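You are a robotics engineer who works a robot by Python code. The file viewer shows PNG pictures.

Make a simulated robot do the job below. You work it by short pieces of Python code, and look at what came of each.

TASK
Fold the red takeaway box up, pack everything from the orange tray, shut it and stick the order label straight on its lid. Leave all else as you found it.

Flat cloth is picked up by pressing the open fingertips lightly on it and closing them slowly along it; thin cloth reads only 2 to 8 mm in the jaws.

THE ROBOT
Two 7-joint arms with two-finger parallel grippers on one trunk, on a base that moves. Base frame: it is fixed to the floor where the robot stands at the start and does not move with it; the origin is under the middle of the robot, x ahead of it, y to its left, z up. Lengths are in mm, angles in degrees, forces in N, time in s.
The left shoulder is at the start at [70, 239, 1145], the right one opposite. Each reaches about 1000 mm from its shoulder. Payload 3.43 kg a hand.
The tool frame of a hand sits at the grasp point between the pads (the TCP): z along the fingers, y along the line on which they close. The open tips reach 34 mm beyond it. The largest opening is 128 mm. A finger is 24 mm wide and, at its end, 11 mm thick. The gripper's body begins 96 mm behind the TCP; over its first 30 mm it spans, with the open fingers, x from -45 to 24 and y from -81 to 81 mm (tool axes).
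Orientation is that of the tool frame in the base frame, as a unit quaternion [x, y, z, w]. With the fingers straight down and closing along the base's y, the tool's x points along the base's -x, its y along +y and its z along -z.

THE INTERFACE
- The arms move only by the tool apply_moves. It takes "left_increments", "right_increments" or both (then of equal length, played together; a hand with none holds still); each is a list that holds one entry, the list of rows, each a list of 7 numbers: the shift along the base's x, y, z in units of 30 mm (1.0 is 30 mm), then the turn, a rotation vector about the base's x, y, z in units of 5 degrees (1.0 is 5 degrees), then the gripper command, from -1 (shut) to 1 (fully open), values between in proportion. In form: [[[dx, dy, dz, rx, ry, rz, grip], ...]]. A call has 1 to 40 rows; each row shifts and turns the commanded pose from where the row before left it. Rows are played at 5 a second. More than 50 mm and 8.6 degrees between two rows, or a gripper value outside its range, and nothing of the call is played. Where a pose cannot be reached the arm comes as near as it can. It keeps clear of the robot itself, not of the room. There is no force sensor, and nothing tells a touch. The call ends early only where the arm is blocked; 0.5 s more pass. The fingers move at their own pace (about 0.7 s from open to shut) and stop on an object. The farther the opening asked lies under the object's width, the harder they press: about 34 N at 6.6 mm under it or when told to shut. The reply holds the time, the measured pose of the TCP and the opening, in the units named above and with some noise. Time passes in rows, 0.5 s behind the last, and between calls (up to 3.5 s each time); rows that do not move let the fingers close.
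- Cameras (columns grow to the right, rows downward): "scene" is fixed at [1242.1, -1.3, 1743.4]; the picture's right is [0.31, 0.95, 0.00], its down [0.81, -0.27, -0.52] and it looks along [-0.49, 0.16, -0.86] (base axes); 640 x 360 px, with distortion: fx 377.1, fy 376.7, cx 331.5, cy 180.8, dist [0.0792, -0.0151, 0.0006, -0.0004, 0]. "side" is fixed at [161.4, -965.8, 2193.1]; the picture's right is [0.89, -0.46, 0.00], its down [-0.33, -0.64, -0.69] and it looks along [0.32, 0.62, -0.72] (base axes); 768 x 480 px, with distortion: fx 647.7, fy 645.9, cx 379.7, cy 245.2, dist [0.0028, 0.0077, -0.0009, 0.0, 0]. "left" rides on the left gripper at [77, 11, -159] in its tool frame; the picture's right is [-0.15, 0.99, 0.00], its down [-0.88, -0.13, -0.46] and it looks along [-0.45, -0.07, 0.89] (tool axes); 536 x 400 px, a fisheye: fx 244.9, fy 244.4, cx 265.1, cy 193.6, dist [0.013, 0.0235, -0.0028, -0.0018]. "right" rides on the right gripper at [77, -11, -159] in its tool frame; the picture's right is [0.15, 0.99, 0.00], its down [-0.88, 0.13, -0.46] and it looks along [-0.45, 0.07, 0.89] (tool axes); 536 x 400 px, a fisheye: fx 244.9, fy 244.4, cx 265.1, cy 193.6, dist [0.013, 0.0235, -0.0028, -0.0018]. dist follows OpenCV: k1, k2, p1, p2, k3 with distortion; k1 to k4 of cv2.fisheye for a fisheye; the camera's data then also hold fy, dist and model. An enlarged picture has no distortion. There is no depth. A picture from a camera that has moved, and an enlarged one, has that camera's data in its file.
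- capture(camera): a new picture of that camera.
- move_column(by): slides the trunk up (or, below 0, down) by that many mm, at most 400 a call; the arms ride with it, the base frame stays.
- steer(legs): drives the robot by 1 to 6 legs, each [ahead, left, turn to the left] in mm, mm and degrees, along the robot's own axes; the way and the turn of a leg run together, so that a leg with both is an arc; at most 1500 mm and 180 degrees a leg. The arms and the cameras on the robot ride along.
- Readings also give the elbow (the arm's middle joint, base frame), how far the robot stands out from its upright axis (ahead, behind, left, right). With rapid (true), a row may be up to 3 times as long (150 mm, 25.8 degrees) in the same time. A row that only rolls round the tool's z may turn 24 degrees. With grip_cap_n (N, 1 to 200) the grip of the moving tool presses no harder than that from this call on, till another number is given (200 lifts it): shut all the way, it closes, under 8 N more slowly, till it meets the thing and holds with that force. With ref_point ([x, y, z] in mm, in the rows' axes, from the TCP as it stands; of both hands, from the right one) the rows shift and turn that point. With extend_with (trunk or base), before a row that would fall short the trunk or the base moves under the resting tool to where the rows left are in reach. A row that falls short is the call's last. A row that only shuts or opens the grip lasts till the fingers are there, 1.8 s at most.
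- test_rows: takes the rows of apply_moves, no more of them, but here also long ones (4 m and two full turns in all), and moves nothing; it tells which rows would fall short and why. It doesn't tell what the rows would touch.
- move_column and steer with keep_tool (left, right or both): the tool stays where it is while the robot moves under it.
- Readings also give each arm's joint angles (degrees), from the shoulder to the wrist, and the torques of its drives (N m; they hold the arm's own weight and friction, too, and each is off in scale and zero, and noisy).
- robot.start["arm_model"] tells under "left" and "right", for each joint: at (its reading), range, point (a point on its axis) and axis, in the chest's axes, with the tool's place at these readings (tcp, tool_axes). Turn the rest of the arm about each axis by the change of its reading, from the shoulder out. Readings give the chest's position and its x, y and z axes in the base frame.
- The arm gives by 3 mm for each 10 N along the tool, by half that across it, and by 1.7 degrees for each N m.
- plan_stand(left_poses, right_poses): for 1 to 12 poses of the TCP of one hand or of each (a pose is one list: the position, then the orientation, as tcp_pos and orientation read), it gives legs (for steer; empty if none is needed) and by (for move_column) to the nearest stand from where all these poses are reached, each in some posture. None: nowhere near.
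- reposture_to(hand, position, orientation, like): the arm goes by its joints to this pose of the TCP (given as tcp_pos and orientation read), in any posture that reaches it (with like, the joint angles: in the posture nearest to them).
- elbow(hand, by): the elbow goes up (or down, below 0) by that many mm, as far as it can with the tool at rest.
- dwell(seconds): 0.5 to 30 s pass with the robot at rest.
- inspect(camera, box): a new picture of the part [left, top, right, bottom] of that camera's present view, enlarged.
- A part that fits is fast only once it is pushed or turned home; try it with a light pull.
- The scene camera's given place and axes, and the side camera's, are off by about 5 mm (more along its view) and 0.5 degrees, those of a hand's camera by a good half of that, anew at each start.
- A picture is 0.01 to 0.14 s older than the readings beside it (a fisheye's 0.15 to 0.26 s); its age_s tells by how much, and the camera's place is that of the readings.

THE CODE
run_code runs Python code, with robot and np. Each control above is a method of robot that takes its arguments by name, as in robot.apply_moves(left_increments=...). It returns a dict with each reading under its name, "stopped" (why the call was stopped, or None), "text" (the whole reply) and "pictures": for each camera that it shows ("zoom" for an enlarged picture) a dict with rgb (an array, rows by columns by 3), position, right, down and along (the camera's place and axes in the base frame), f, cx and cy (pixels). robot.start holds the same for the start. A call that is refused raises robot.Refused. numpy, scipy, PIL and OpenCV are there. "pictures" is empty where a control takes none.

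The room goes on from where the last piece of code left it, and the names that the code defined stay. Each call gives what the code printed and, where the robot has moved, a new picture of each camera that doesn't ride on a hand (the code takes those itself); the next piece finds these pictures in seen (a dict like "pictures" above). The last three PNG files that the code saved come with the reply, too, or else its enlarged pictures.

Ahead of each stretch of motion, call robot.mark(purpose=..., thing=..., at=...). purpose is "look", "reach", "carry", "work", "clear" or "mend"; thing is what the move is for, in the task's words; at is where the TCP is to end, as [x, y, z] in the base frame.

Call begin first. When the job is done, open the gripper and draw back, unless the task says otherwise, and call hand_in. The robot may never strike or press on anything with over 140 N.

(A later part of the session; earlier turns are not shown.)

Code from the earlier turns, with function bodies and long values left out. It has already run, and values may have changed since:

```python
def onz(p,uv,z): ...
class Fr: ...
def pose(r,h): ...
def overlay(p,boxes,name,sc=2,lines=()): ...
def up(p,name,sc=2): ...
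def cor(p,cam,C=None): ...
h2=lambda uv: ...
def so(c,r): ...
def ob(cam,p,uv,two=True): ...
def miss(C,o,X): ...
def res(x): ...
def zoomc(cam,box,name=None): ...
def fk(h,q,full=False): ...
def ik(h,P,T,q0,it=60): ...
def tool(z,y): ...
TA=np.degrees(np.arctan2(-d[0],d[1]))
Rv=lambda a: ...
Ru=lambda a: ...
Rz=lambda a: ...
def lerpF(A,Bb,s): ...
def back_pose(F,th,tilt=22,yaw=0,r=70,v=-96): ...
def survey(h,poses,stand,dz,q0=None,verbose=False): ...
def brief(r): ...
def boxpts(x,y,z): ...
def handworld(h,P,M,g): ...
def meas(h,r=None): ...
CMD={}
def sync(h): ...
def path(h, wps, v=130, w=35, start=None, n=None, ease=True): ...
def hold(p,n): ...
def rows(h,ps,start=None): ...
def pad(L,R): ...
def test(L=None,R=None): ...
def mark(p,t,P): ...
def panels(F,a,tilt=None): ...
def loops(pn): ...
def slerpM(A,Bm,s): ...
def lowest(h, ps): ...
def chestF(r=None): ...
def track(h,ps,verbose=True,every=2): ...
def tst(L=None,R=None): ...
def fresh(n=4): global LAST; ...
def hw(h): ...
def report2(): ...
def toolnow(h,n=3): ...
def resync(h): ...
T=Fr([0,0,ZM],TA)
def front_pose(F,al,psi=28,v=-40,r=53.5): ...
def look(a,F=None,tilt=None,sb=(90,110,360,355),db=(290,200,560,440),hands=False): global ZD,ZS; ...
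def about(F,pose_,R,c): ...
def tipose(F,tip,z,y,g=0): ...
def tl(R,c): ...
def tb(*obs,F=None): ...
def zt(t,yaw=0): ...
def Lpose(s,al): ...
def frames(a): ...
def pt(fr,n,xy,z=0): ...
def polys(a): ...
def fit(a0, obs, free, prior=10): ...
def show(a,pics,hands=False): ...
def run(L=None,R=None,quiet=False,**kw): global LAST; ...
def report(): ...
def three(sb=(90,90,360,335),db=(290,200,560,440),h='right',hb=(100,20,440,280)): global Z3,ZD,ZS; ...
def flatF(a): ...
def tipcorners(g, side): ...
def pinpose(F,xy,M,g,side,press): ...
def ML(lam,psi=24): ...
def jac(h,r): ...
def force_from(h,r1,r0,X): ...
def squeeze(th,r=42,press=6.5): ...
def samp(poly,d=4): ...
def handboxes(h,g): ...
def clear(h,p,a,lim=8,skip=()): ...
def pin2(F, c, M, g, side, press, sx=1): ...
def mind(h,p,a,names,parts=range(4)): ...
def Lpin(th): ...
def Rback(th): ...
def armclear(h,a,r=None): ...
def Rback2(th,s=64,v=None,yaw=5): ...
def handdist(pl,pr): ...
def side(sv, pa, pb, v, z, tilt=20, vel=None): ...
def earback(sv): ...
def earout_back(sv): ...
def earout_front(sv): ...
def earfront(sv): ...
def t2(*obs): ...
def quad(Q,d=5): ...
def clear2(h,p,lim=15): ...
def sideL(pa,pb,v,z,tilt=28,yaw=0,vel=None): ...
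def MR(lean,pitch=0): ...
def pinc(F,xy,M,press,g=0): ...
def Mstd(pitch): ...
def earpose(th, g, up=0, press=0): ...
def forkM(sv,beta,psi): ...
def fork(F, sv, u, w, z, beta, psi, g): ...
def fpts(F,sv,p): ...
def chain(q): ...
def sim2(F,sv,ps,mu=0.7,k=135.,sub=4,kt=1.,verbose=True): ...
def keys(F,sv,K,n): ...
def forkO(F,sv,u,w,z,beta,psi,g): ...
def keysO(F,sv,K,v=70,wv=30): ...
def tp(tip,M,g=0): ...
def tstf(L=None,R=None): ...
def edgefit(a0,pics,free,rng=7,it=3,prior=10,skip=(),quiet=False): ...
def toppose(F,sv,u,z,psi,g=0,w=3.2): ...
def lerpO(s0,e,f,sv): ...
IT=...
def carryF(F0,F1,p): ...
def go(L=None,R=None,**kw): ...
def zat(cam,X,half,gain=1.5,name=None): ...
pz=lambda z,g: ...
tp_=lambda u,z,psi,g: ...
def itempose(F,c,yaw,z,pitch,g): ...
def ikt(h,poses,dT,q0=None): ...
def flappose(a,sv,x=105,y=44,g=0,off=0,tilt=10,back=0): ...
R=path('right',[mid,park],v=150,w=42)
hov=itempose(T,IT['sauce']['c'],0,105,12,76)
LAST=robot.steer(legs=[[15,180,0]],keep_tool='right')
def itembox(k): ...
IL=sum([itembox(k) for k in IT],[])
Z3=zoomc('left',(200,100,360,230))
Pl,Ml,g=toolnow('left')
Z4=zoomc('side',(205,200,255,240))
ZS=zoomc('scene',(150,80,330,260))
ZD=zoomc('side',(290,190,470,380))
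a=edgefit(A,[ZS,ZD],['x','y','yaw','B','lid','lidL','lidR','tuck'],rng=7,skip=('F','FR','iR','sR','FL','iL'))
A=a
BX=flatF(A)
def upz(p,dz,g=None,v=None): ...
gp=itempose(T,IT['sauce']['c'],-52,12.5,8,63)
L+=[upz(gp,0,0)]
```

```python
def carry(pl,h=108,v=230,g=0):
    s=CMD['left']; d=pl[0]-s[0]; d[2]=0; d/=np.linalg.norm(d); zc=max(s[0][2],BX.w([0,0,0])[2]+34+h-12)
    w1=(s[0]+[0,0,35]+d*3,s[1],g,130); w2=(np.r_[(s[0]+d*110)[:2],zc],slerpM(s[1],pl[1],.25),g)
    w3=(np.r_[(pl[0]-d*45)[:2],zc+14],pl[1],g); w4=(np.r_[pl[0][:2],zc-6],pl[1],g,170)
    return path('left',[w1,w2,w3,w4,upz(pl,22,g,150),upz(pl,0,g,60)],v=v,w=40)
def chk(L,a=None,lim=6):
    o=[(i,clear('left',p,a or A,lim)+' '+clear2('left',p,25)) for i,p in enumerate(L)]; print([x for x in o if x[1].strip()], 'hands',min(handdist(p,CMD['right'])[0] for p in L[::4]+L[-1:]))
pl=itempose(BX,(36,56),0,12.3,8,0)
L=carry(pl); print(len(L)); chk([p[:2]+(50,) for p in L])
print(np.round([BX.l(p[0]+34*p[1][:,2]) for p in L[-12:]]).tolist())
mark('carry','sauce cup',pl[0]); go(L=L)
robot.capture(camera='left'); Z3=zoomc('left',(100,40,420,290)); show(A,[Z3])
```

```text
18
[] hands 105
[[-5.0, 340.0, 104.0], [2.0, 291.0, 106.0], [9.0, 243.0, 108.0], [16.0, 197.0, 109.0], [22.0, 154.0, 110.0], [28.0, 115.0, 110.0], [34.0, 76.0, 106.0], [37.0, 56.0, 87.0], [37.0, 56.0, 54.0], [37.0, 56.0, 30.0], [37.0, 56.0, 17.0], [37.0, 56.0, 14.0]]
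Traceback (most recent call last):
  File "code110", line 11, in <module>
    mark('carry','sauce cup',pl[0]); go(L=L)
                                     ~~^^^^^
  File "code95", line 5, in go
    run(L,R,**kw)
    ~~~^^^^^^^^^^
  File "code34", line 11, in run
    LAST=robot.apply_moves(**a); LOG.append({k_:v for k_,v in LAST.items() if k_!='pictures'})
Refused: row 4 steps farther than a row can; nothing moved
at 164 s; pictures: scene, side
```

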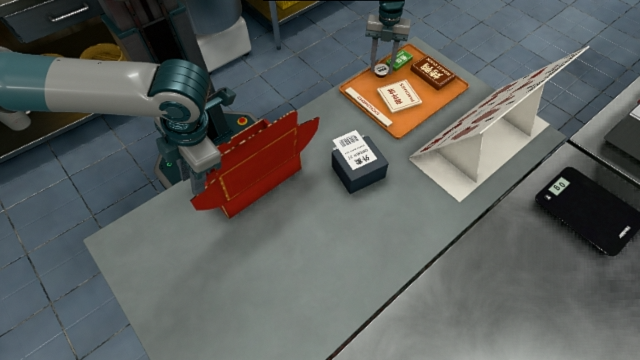

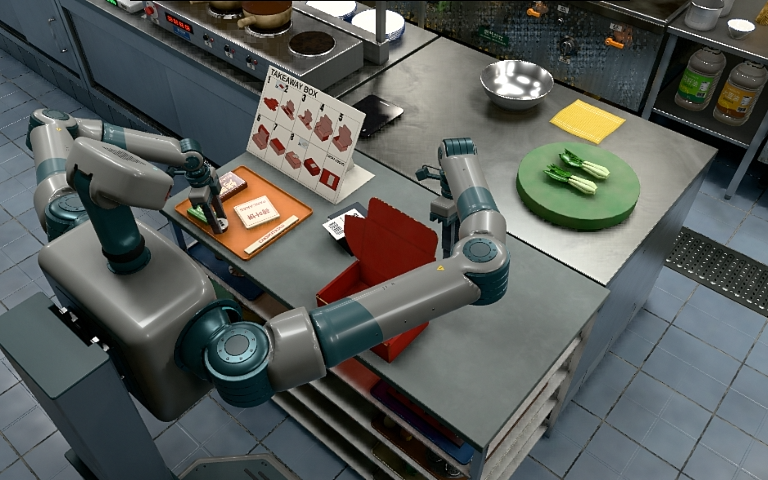

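```python
def pathS(h,wps,v,w,**kw):
    while True:
        ps=path(h,wps,v=v,w=w,**kw); r=np.array(rows(h,ps,kw.get('start')))
        if np.linalg.norm(r[:,:3],axis=1).max()*30<48.5 and np.linalg.norm(r[:,3:6],axis=1).max()*5<8.4: return ps
        v*=.95; w*=.95
def carry(pl,h=112,v=225,g=0):
    s=CMD['left']; d=pl[0]-s[0]; d[2]=0; d/=np.linalg.norm(d); zc=max(s[0][2],BX.w([0,0,0])[2]+34+h-12)
    w1=(s[0]+[0,0,35]+d*3,s[1],g,130); w2=(np.r_[(s[0]+d*110)[:2],zc],slerpM(s[1],pl[1],.25),g)
    w3=(np.r_[(pl[0]-d*45)[:2],zc+14],pl[1],g); w4=(np.r_[pl[0][:2],zc-6],pl[1],g,150)
    return pathS('left',[w1,w2,w3,w4,upz(pl,22,g,140),upz(pl,0,g,60)],v,40)
L=carry(pl); print(len(L)); chk([p[:2]+(50,) for p in L])
mark('carry','sauce cup',pl[0]); go(L=L)
robot.capture(camera='left'); Z3=zoomc('left',(100,40,420,290)); show(A,[Z3])
```

```text
21
[] hands 95
t 168.7
left box [32.4 52.8 48.1] err [ 0.3 -3.2  0.5] rot [-0.2 -0.  -0.2] gap 49.3 q [72, 12, -100, 89, 64, -76, 82] tq [28.65, -1.41, 8.03, 2.31, -0.18, 0.13, 0.15]
right box [ 111.4 -156.5  285.9] err [-1.1 -2.7 -1. ] rot [0.2 0.3 0.1] gap 29.3 q [94, 29, -95, 77, -86, 102, -43] tq [29.12, -1.07, 12.34, -0.91, 0.05, 0.4, 0.06]
at 169 s; pictures: scene, side, g1.png
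```

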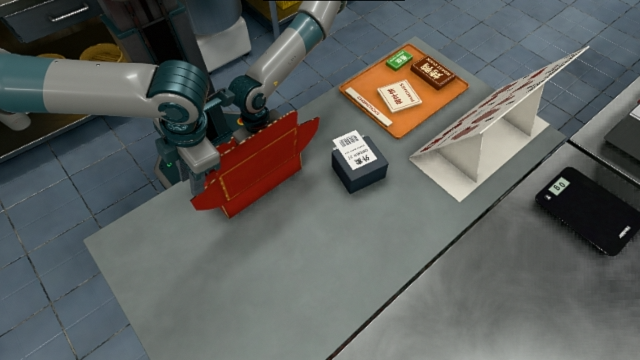

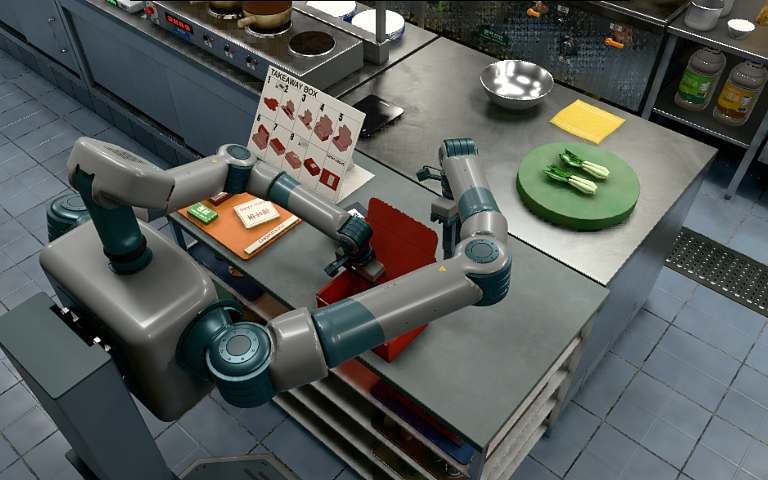

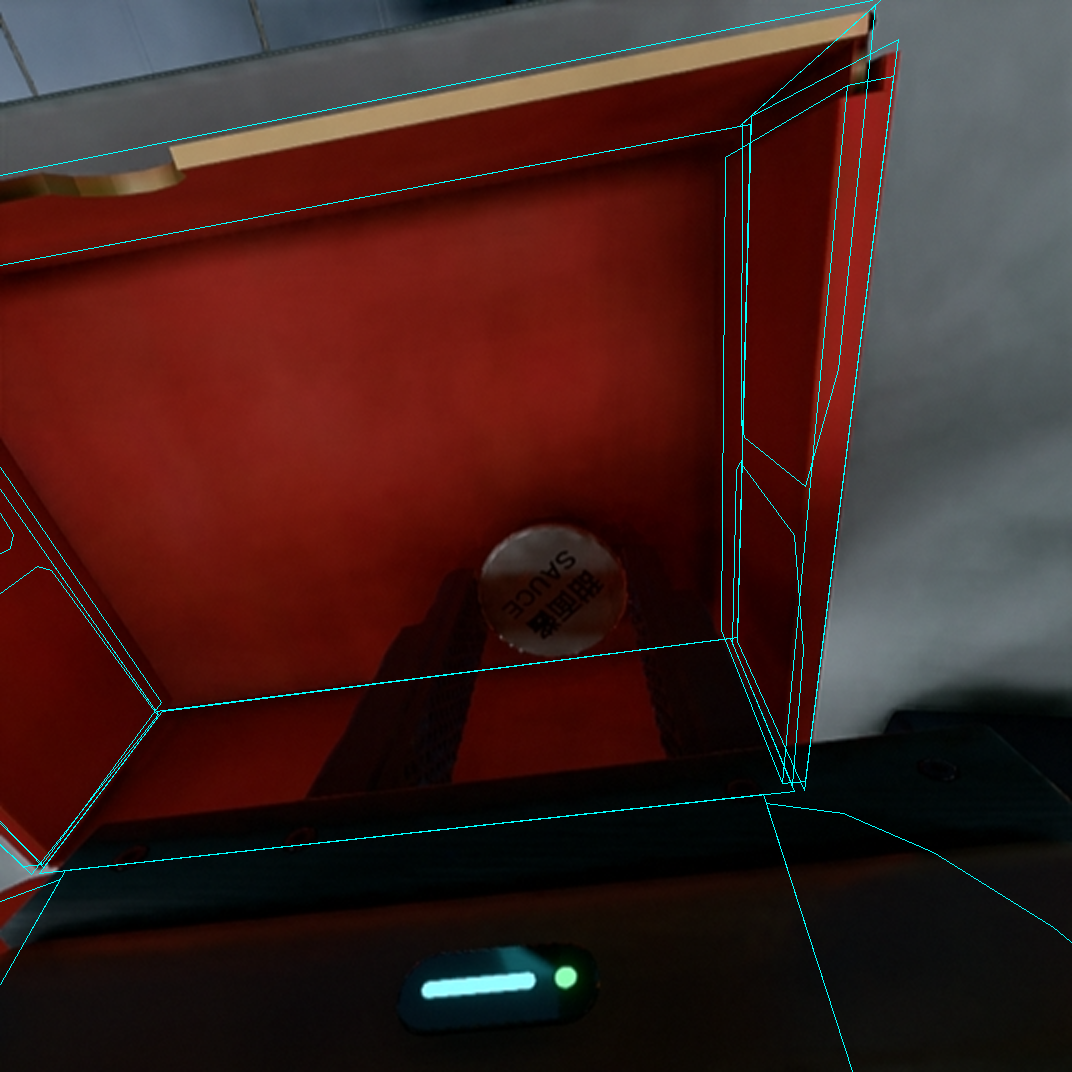

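```python
def fetch(gp,grel,h=108,v=235,close=True,zpre=30):
    s=CMD['left']; s1=(s[0],s[1],grel); d=gp[0]-s[0]; d[2]=0; d/=np.linalg.norm(d); zc=BX.w([0,0,0])[2]+34+h-12
    w1=(np.r_[s[0][:2],zc-8],s[1],grel,190); w2=(np.r_[(s[0]+d*45)[:2],zc+12],s[1],grel)
    w3=(np.r_[(gp[0]-d*130)[:2],zc],slerpM(s[1],gp[1],.9),gp[2])
    L=[s1,upz(s1,2)]; L+=pathS('left',[w1,w2,w3,upz(gp,zpre+12),upz(gp,0,None,80)],v,40,start=L[-1])
    return L+([upz(gp,0,0)] if close else [])
gp=itempose(T,IT['onion']['c'],IT['onion']['yaw'],6,12,106)
L=fetch(gp,62); print(len(L)); chk(L)
mark('reach','spring onion pack',gp[0]); go(L=L,grip_cap_n=14)
robot.capture(camera='left'); up(zoomc('left',(150,90,390,270)),'g1.png')
```

```text
25
[] hands 100
t 175.7
left box [-48.3 655.   42.6] err [-1.3  0.7  1. ] rot [ 0.1 -0.1 -0. ] gap 89.3 q [72, 77, -104, 97, 74, -48, 30] tq [15.7, 8.38, 7.7, 0.93, -0.09, 0.11, 0.17]
right box [ 112.  -154.4  287.2] err [-0.5 -0.6  0.3] rot [0.1 0.4 0.1] gap 29.3 q [94, 29, -95, 77, -86, 102, -43] tq [29.08, -0.94, 12.28, -0.74, -0.02, 0.44, 0.07]
at 176 s; pictures: scene, side, g1.png
```

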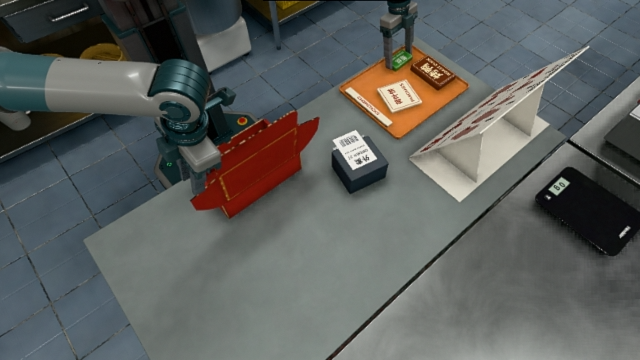

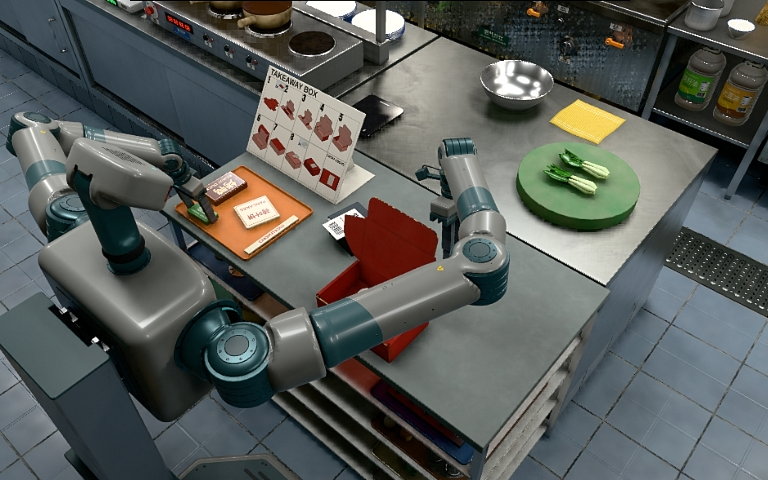

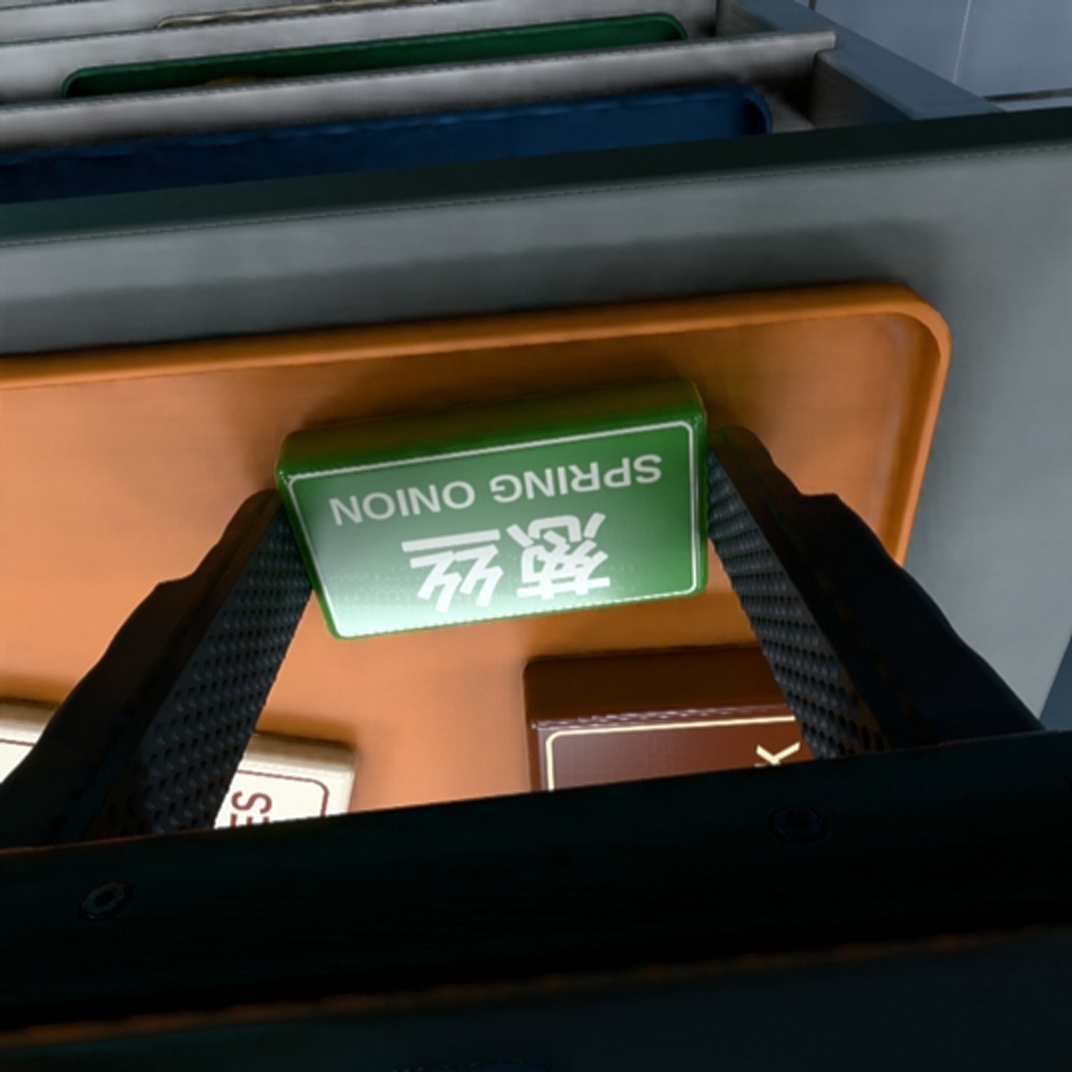

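```python
pl=itempose(BX,(-39,46+3),0,5.8,12,0)
L=carry(pl,h=118); print(len(L)); chk([(p[0]-BX.R@[0,3,0],p[1],90) for p in L])
mark('carry','spring onion pack',pl[0]); go(L=L)
robot.capture(camera='left'); Z3=zoomc('left',(100,40,420,290)); show(A,[Z3])
```

```text
23
[(22, 'tip+/bot 4, tip-/bot 4 ')] hands 179
t 181.6
left box [-45.7  47.2  42.8] err [-0.8 -1.8  1.4] rot [ 0.1 -0.1  0. ] gap 89.3 q [70, 12, -102, 104, 54, -81, 98] tq [26.17, -1.05, 8.44, 3.14, -0.16, 0.09, 0.09]
right box [ 113.4 -155.7  286.4] err [ 0.9 -1.9 -0.5] rot [0.2 0.3 0.1] gap 29.3 q [94, 29, -95, 77, -86, 102, -43] tq [29.03, -1.22, 12.68, -0.44, 0.03, 0.38, 0.04]
at 182 s; pictures: scene, side, g1.png
```

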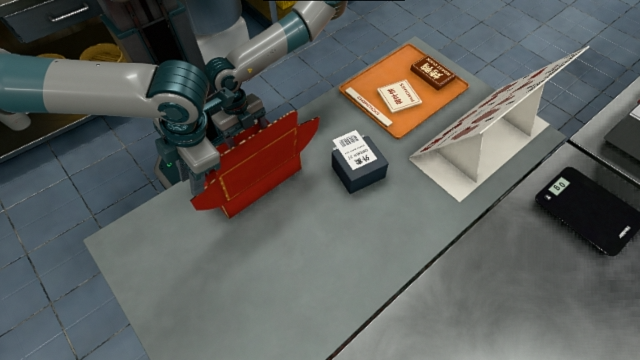

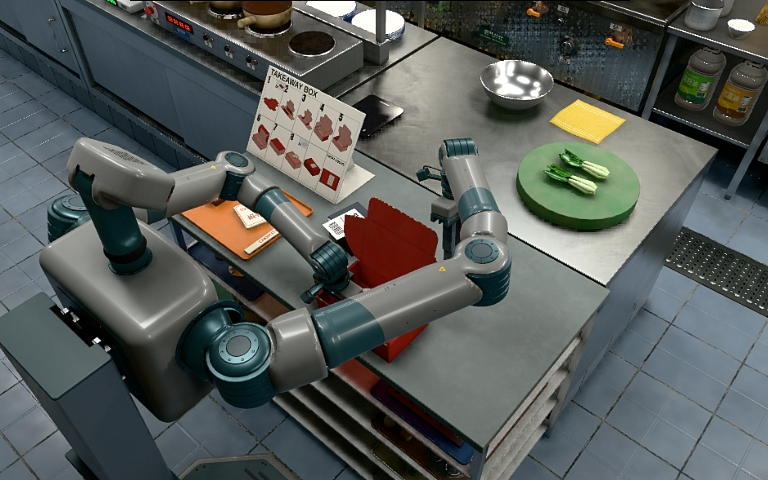

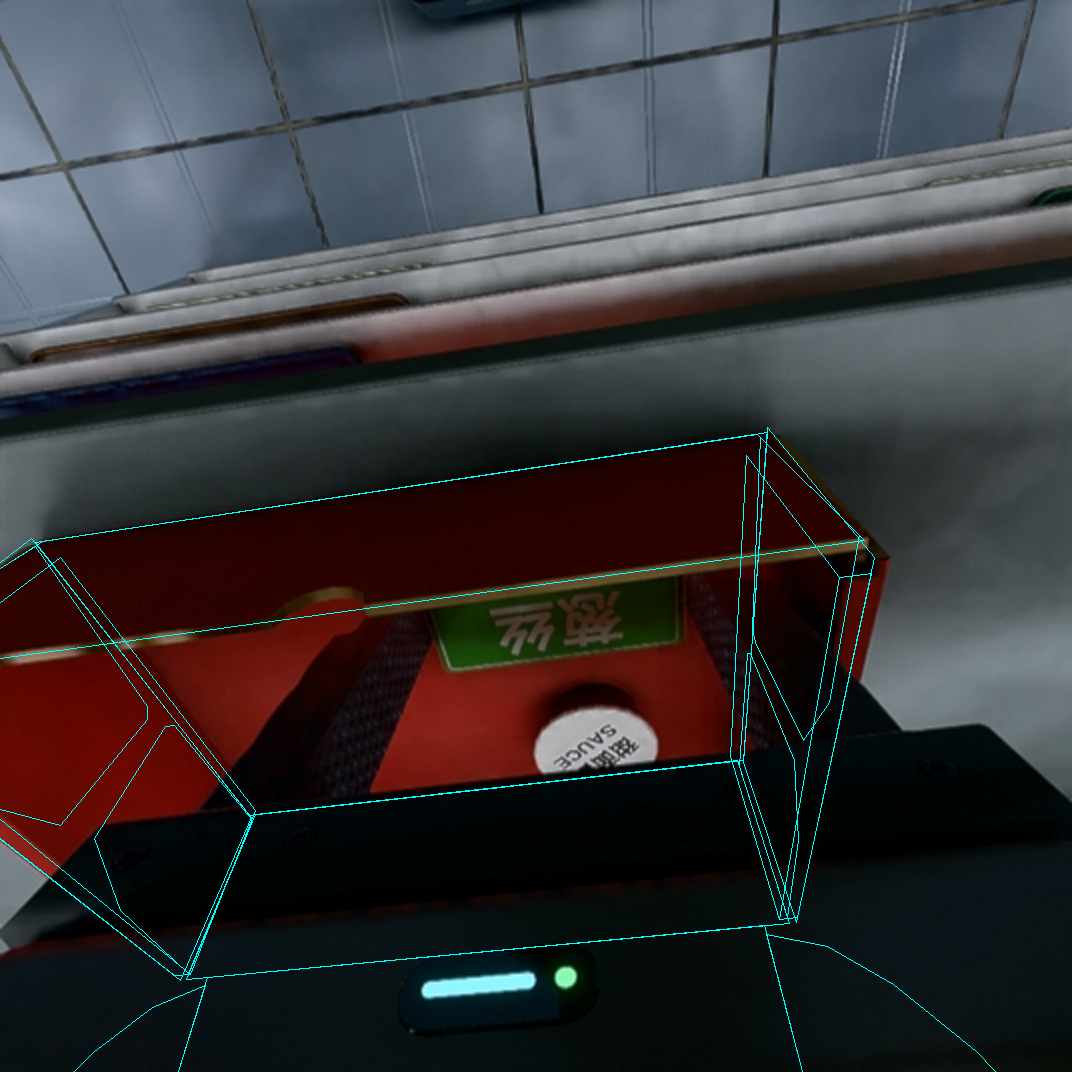

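```python
gp=itempose(T,(647,438.5),IT['duck']['yaw'],14,6,104)
L=fetch(gp,96,h=112,zpre=35); print(len(L)); chk([(p[0]-BX.R@[0,2,0],)+p[1:] for p in L],lim=4)
mark('reach','roast duck pack',gp[0]); go(L=L,grip_cap_n=25)
robot.capture(camera='left'); up(zoomc('left',(150,90,390,270)),'g1.png'); up(zoomc('scene',(390,40,480,100)),'g2.png')
```

```text
27
[(0, 'fing+/sL 4, fing+/iL 4 '), (1, 'fing+/sL 4, fing+/iL 4 '), (2, 'fing+/sL 4, fing+/iL 4 ')] hands 173
t 188.7
left box [ 76.1 694.7  47.5] err [-0.1 -0.3 -1.5] rot [ 0.2  0.1 -0.1] gap 84.9 q [71, 60, -95, 61, 92, -60, 1] tq [21.6, 7.51, 6.27, 0.37, 0.38, 0.14, 0.12]
right box [ 111.6 -155.6  286.9] err [-0.9 -1.8  0. ] rot [0.1 0.4 0.1] gap 29.3 q [94, 29, -95, 77, -86, 102, -43] tq [29.02, -1.64, 12.33, -1.04, 0.04, 0.44, 0.05]
at 189 s; pictures: scene, side, g1.png, g2.png
```

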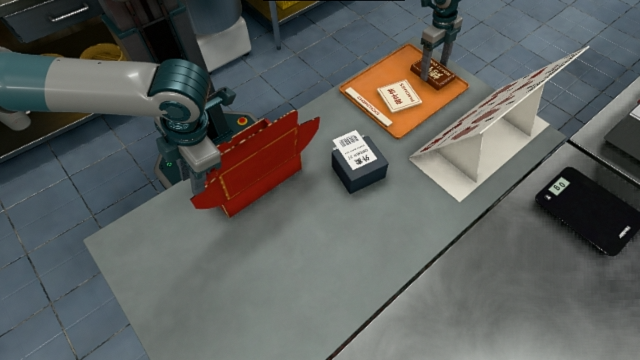

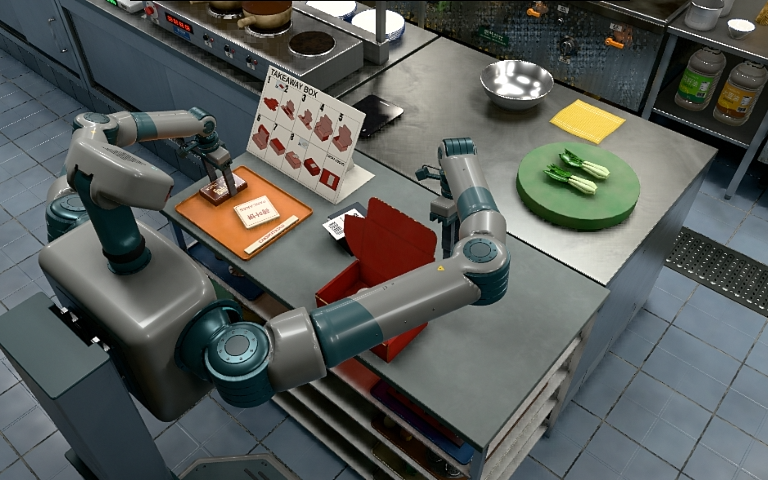

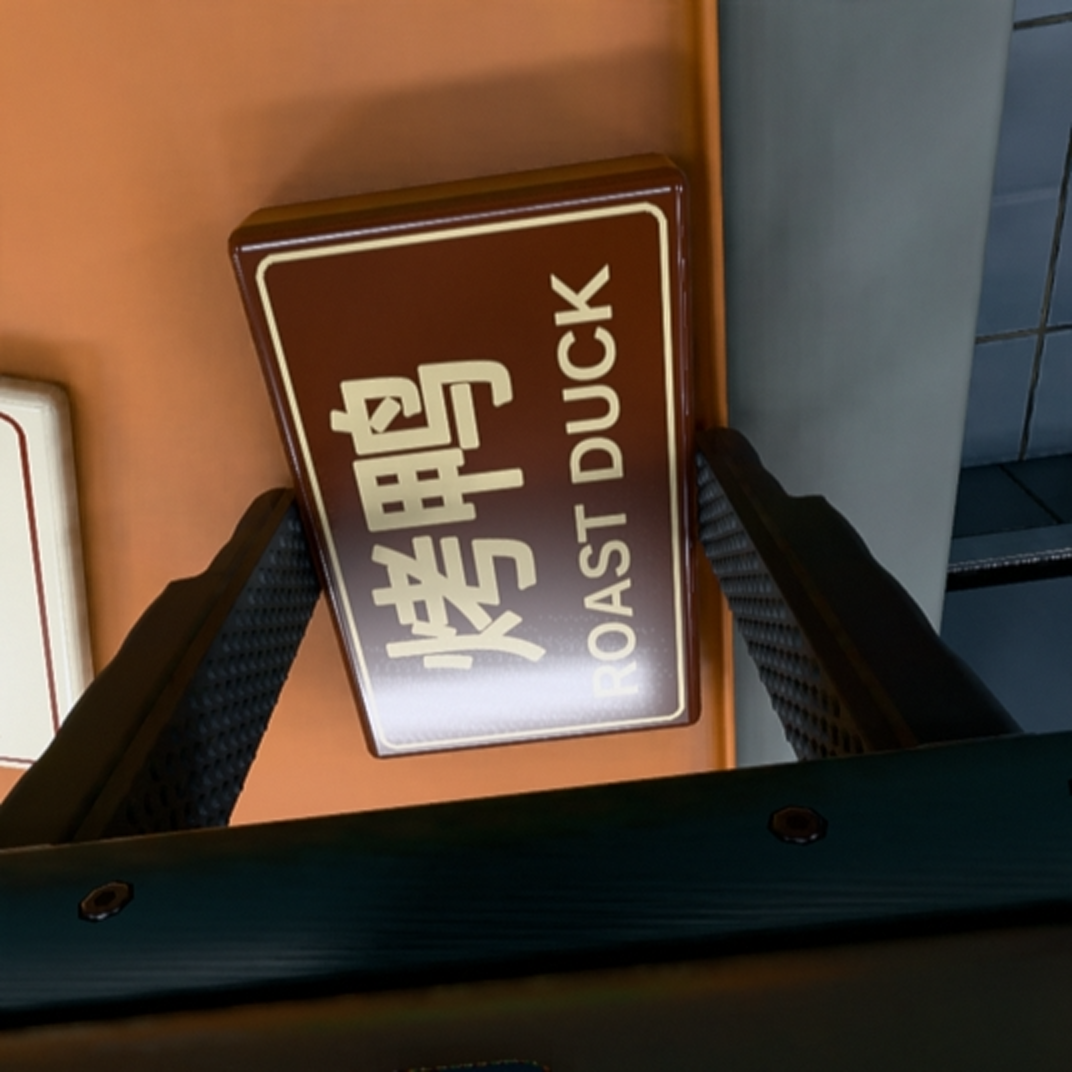

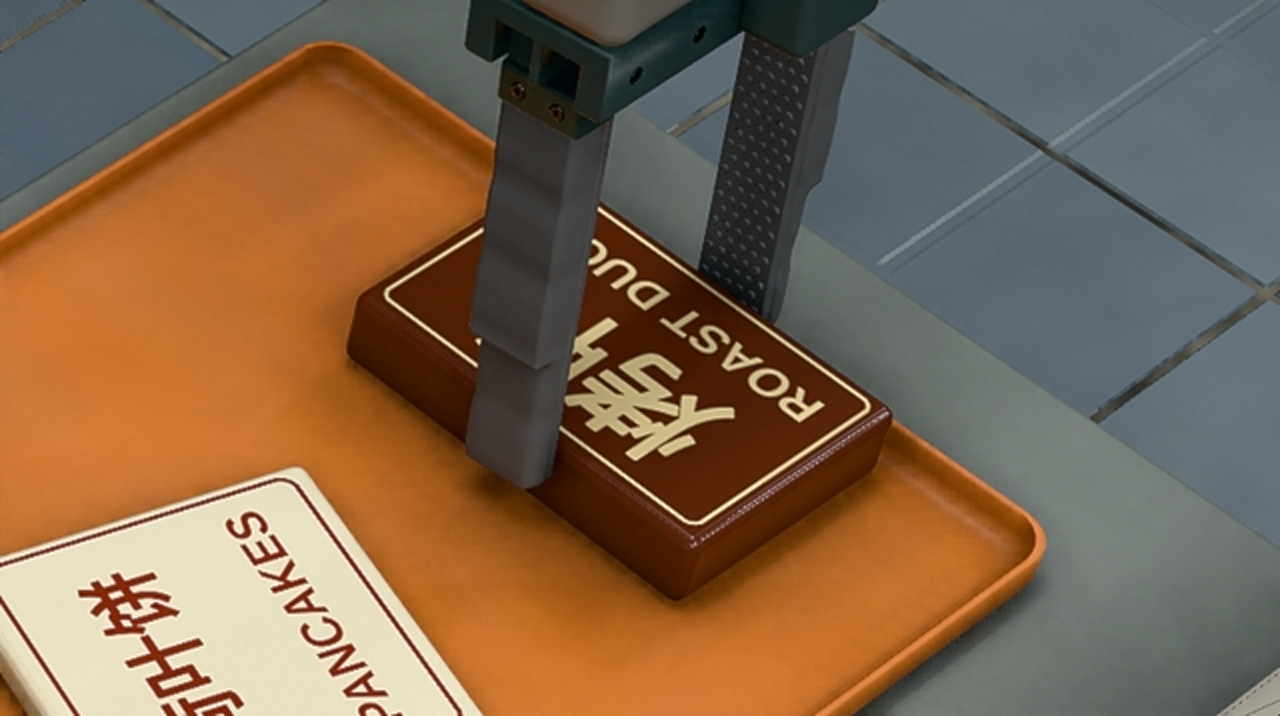

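```python
ZS=zoomc('scene',(150,80,330,260)); ZD=zoomc('side',(290,190,470,380))
a=edgefit(A,[ZS,ZD],['x','y','yaw','B','lid','lidL','lidR','tuck'],rng=8,skip=('F','FR','iR','sR','FL','iL'))
Z3=zoomc('left',(150,90,390,270)); overlay(Z3,[],'g1.png',lines=itembox('duck')); overlay(ZS,[],'g2.png',lines=loops(polys(a)))
Z4=zoomc('right',(0,0,536,400)); up(Z4,'g3.png')
Pl,Ml,_=toolnow('left'); print(T.l(Pl+28*Ml[:,2]),T.l(Pl+Ml@[11.5,0,34]))
```

```text
{'x': 568.7, 'y': -254.4, 'yaw': -0.4, 'B': 89.2, 'lid': -8.4, 'lidL': 1.2, 'lidR': -0.8, 'tuck': -0.2} n 397 median miss 0.75
[646.4 439.4  20.4] [635.6 439.5  13.3]
at 189 s; pictures: g1.png, g2.png, g3.png
```

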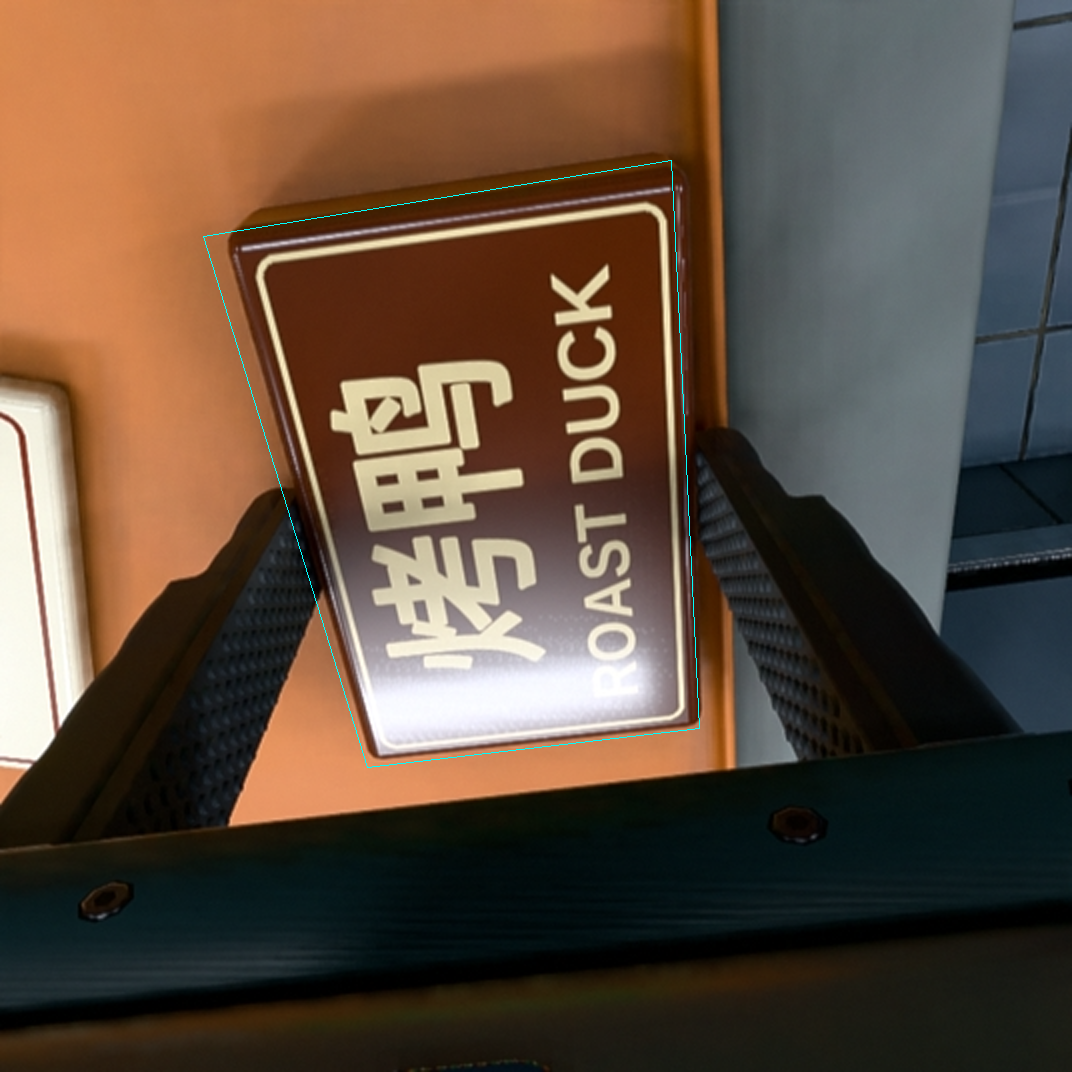

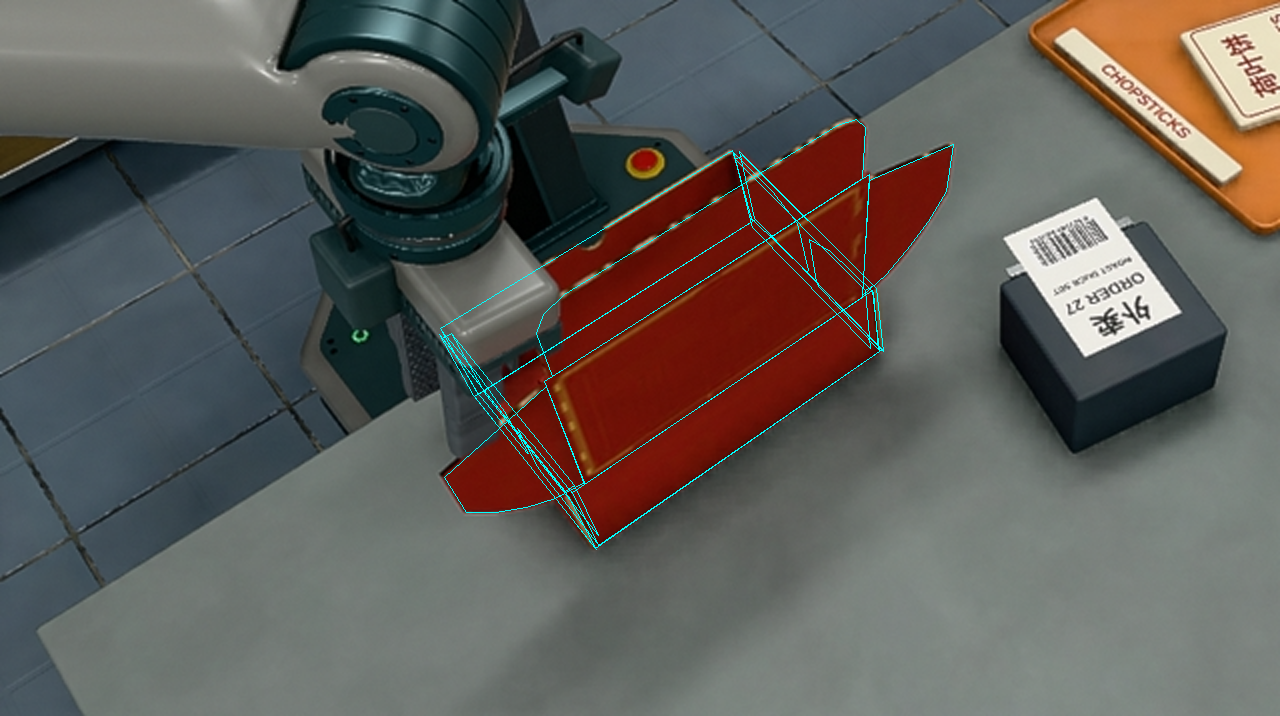

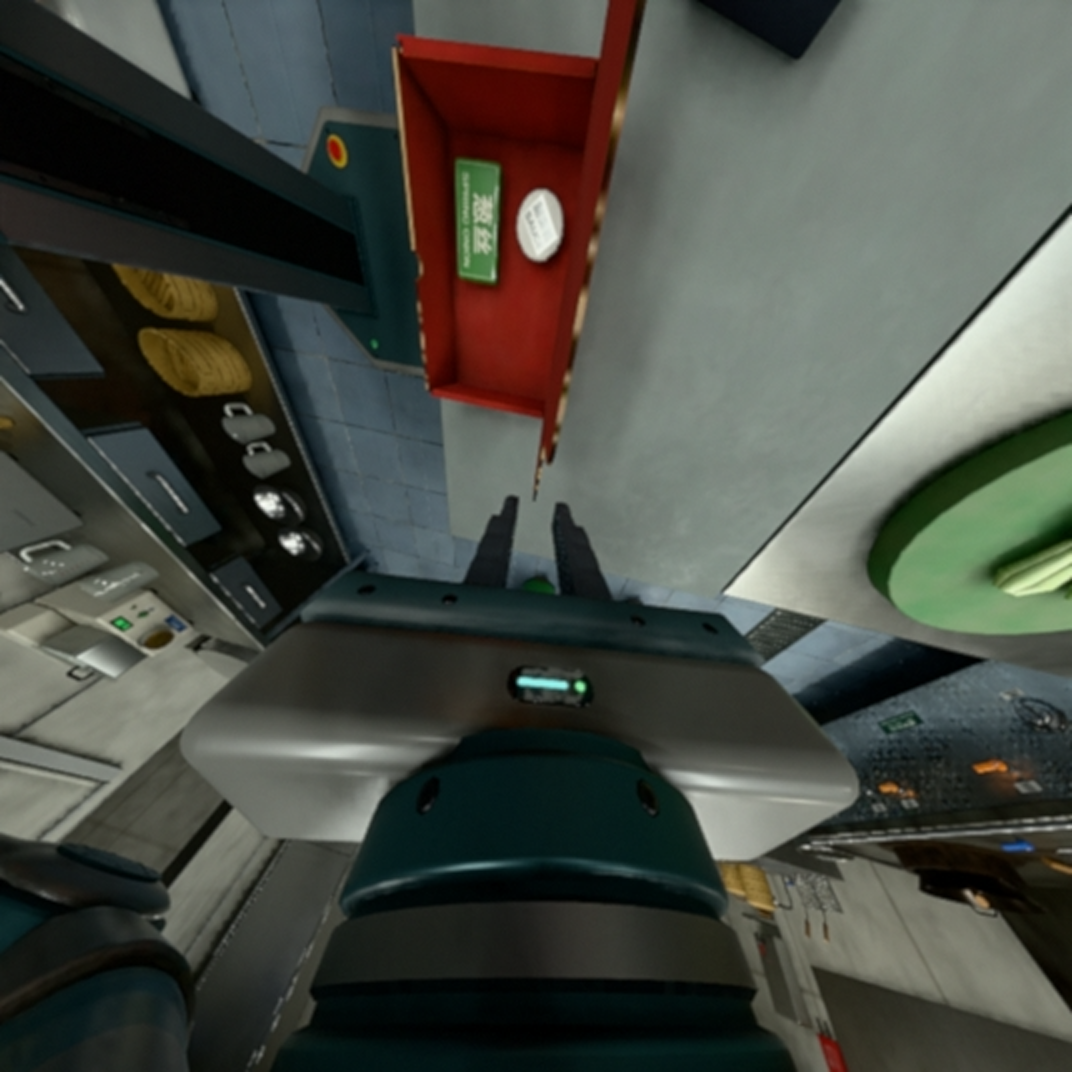

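```python
A=a; BX=flatF(A)
print('onion corners',BX.l(onz(Z4,h2([(456,159),(501,162),(497,284),(457,280)]),BX.w([0,0,18.5])[2])))
def carry2(pl,h=118,v=220,g=0,du=-9,vm=300):
    s=CMD['left']; zc=BX.w([0,0,0])[2]+34+h-12; b=BX.l(pl[0]); b0=BX.l(s[0]); zc-=BX.w([0,0,0])[2]
    w1=(s[0]+[0,0,35],s[1],g,120); w2=(BX.w([b0[0]*.7+(b[0]+du)*.3,b0[1]-70,zc-8]),slerpM(s[1],pl[1],.25),g)
    wm=(BX.w([b[0]+du,vm,zc+10]),slerpM(s[1],pl[1],.9),g); w3=(BX.w([b[0]+du,b[1]+45,zc+10]),pl[1],g); w4=(BX.w([b[0]+du*.6,b[1],zc-10]),pl[1],g,150)
    w5=(BX.w([b[0],b[1],b[2]+24]),pl[1],g,130)
    return pathS('left',[w1,w2,wm,w3,w4,w5,upz(pl,0,g,55)],v,40)
pl=itempose(BX,(2+1.7+1,-48.5+3.5),0,13,6,0)
L=carry2(pl,h=124); print(len(L)); chk([(p[0]-BX.R@[0,3.5,0],p[1],85) for p in L])
print(np.round([BX.l(p[0]+28*p[1][:,2]) for p in L]).tolist())
mark('carry','roast duck pack',pl[0]); go(L=L)
robot.capture(camera='left'); Z3=zoomc('left',(100,40,420,290)); up(Z3,'g1.png'); up(zoomc('right',(180,10,330,220)),'g2.png')
```

```text
onion corners [[-60.1  90.2  18.5]
 [-11.8  92.5  18.5]
 [-10.8   3.   18.5]
 [-62.7   0.2  18.5]]
27
[] hands 72
[[74.0, 693.0, 33.0], [74.0, 693.0, 57.0], [67.0, 672.0, 85.0], [53.0, 633.0, 108.0], [43.0, 599.0, 113.0], [34.0, 563.0, 117.0], [26.0, 525.0, 120.0], [19.0, 485.0, 123.0], [13.0, 445.0, 125.0], [8.0, 404.0, 127.0], [3.0, 363.0, 128.0], [-2.0, 323.0, 128.0], [-6.0, 284.0, 128.0], [-8.0, 243.0, 128.0], [-10.0, 201.0, 128.0], [-10.0, 158.0, 128.0], [-9.0, 117.0, 128.0], [-8.0, 77.0, 128.0], [-6.0, 39.0, 128.0], [-5.0, 5.0, 128.0], [-3.0, -29.0, 121.0], [-0.0, -45.0, 105.0], [3.0, -45.0, 78.0], [5.0, -45.0, 50.0], [5.0, -45.0, 34.0], [5.0, -45.0, 23.0], [5.0, -45.0, 20.0]]
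t 194.5
left box [  1.9 -45.2  48.6] err [ 0.1 -0.2  0.6] rot [ 0.1  0.  -0.1] gap 84.9 q [72, 0, -100, 81, 67, -78, 86] tq [29.15, -3.4, 8.53, 2.22, -0.14, 0.06, 0.1]
right box [ 114.7 -157.6  286.2] err [-0.1 -2.5 -0.7] rot [0.2 0.3 0.1] gap 29.3 q [94, 29, -95, 77, -86, 102, -43] tq [28.99, -1.67, 12.26, -0.68, -0.02, 0.43, 0.04]
at 194 s; pictures: scene, side, g1.png, g2.png
```

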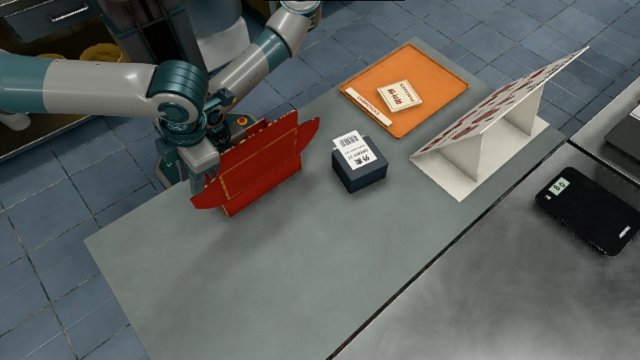

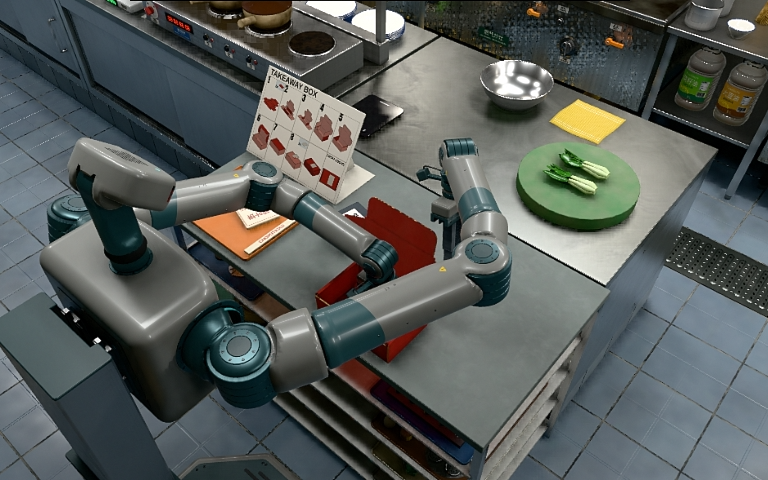

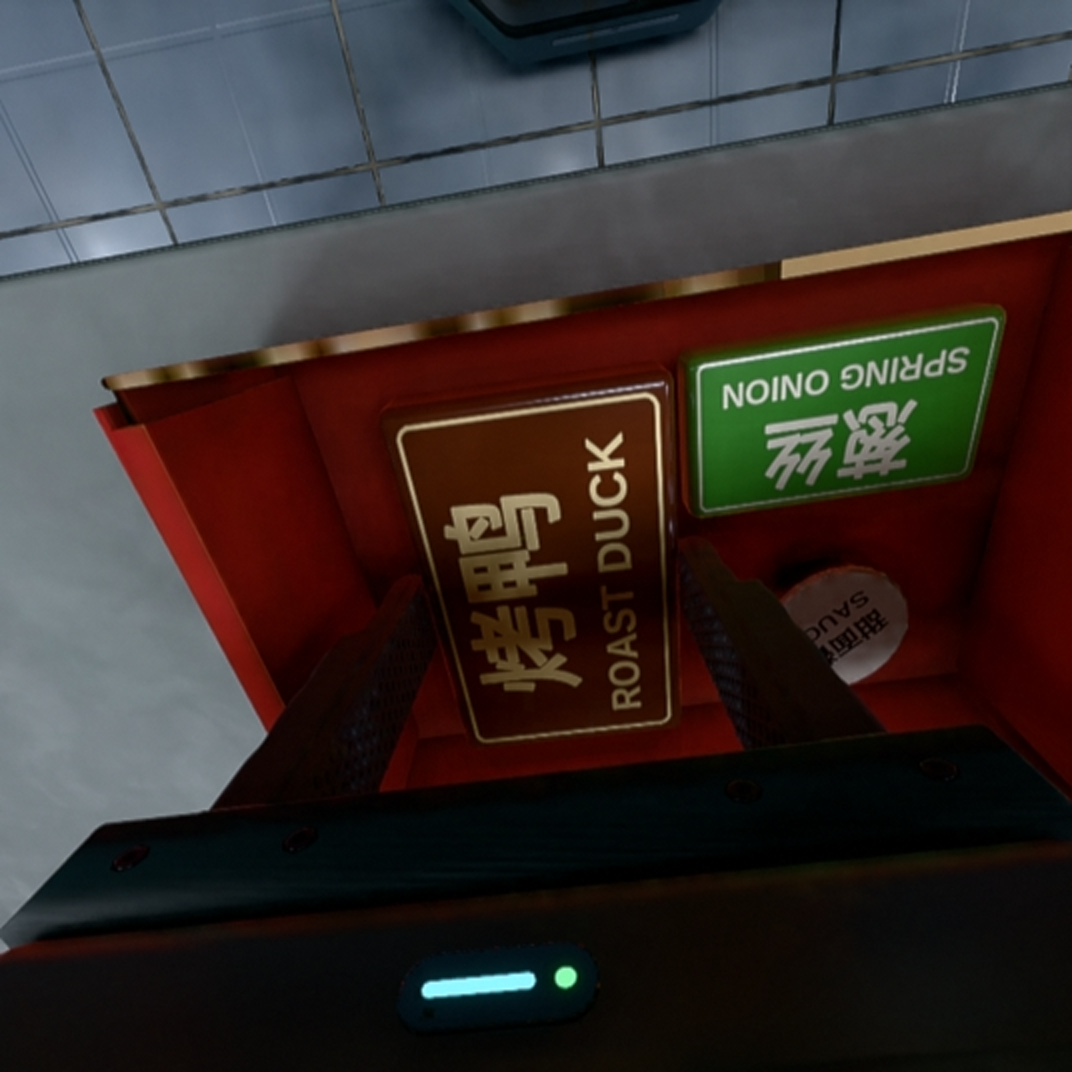

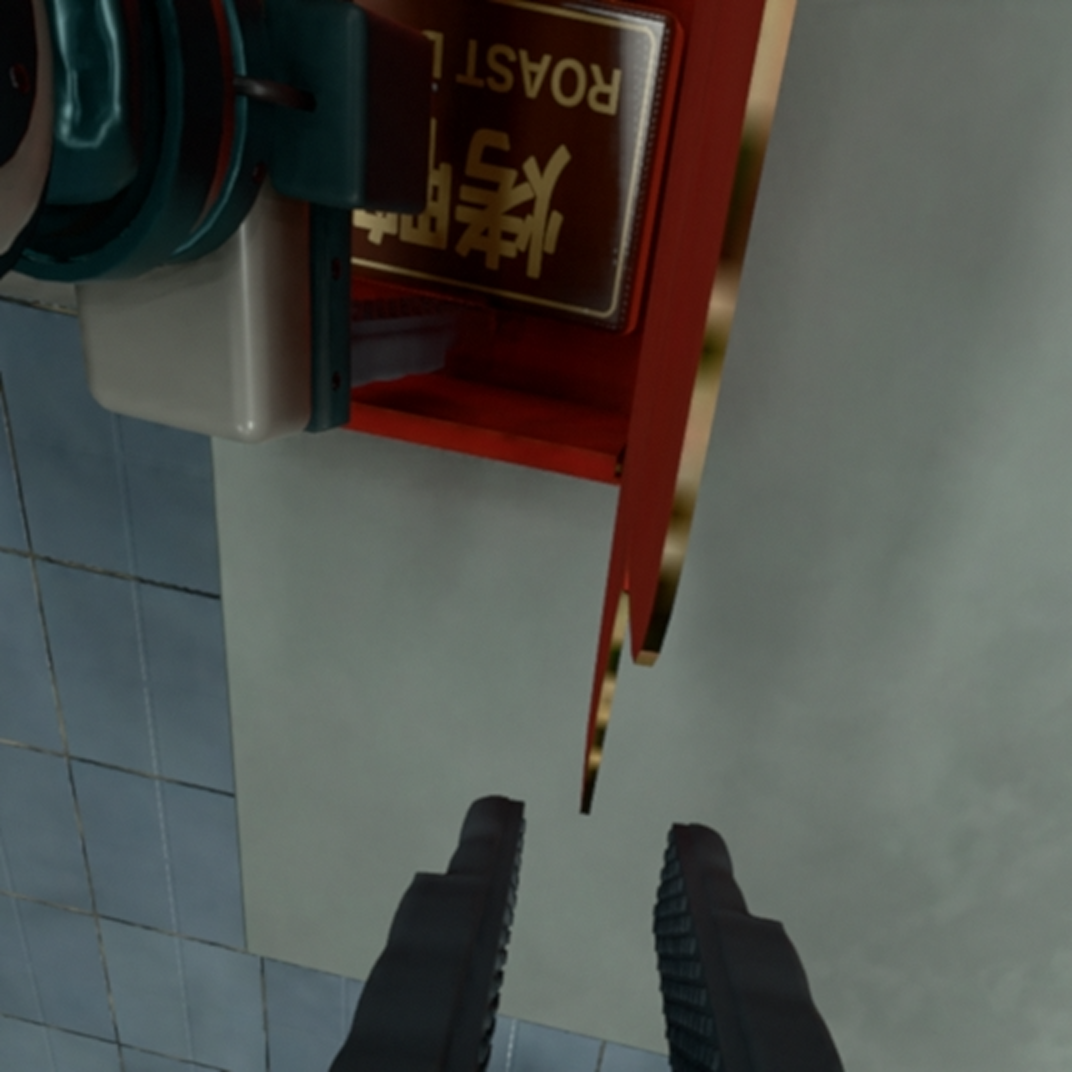

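```python
def fetch2(gp,grel,h=112,v=235,close=True,zpre=30,vm=260):
    s=CMD['left']; s1=(s[0],s[1],grel); b=BX.l(s[0]); e=BX.l(gp[0]); zc=34+h-12
    w1=(BX.w([b[0],b[1],zc-8]),s[1],grel,190); w2=(BX.w([b[0]-2,b[1]+45,zc+12]),s[1],grel)
    wm=(BX.w([b[0]*.7+e[0]*.3,vm,zc+8]),slerpM(s[1],gp[1],.55),(grel+gp[2])/2); w3=(BX.w([b[0]*.15+e[0]*.85,e[1]-70,zc-25]),slerpM(s[1],gp[1],.95),gp[2])
    L=[s1,upz(s1,2)]; L+=pathS('left',[w1,w2,wm,w3,upz(gp,zpre),upz(gp,0,None,70)],v,40,start=L[-1])
    return L+([upz(gp,0,0)] if close else [])
gp=itempose(T,IT['pan']['c'],IT['pan']['yaw'],5,4,126)
L=fetch2(gp,93); print(len(L)); chk(L,lim=4)
mark('reach','pancakes pack',gp[0]); go(L=L,grip_cap_n=16)
robot.capture(camera='left'); Z3=zoomc('left',(130,80,410,290)); overlay(Z3,[],'g1.png',lines=itembox('pan')+itembox('chop')); up(zoomc('scene',(350,65,440,125)),'g2.png')
Pl,Ml,_=toolnow('left'); print(T.l(Pl+28*Ml[:,2]),T.l(Pl+Ml@[11.5,0,34]))
```

```text
22
[] hands 67
t 201.2
left box [ 68.7 532.7  40.3] err [ 0.7 -2.6  0.6] rot [-0.1  0.2 -0. ] gap 109.7 q [72, 55, -98, 80, 83, -62, 9] tq [25.85, 5.89, 7.85, 0.98, -0.01, -0.05, 0.22]
right box [ 115.  -154.9  287.2] err [0.2 0.1 0.3] rot [0.1 0.4 0.1] gap 29.3 q [94, 29, -95, 77, -86, 101, -43] tq [29.29, -0.63, 12.35, -0.64, -0.01, 0.43, 0.06]
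[642.1 278.8  13.6] [631.6 282.2   6.8]
at 201 s; pictures: scene, side, g1.png, g2.png
```

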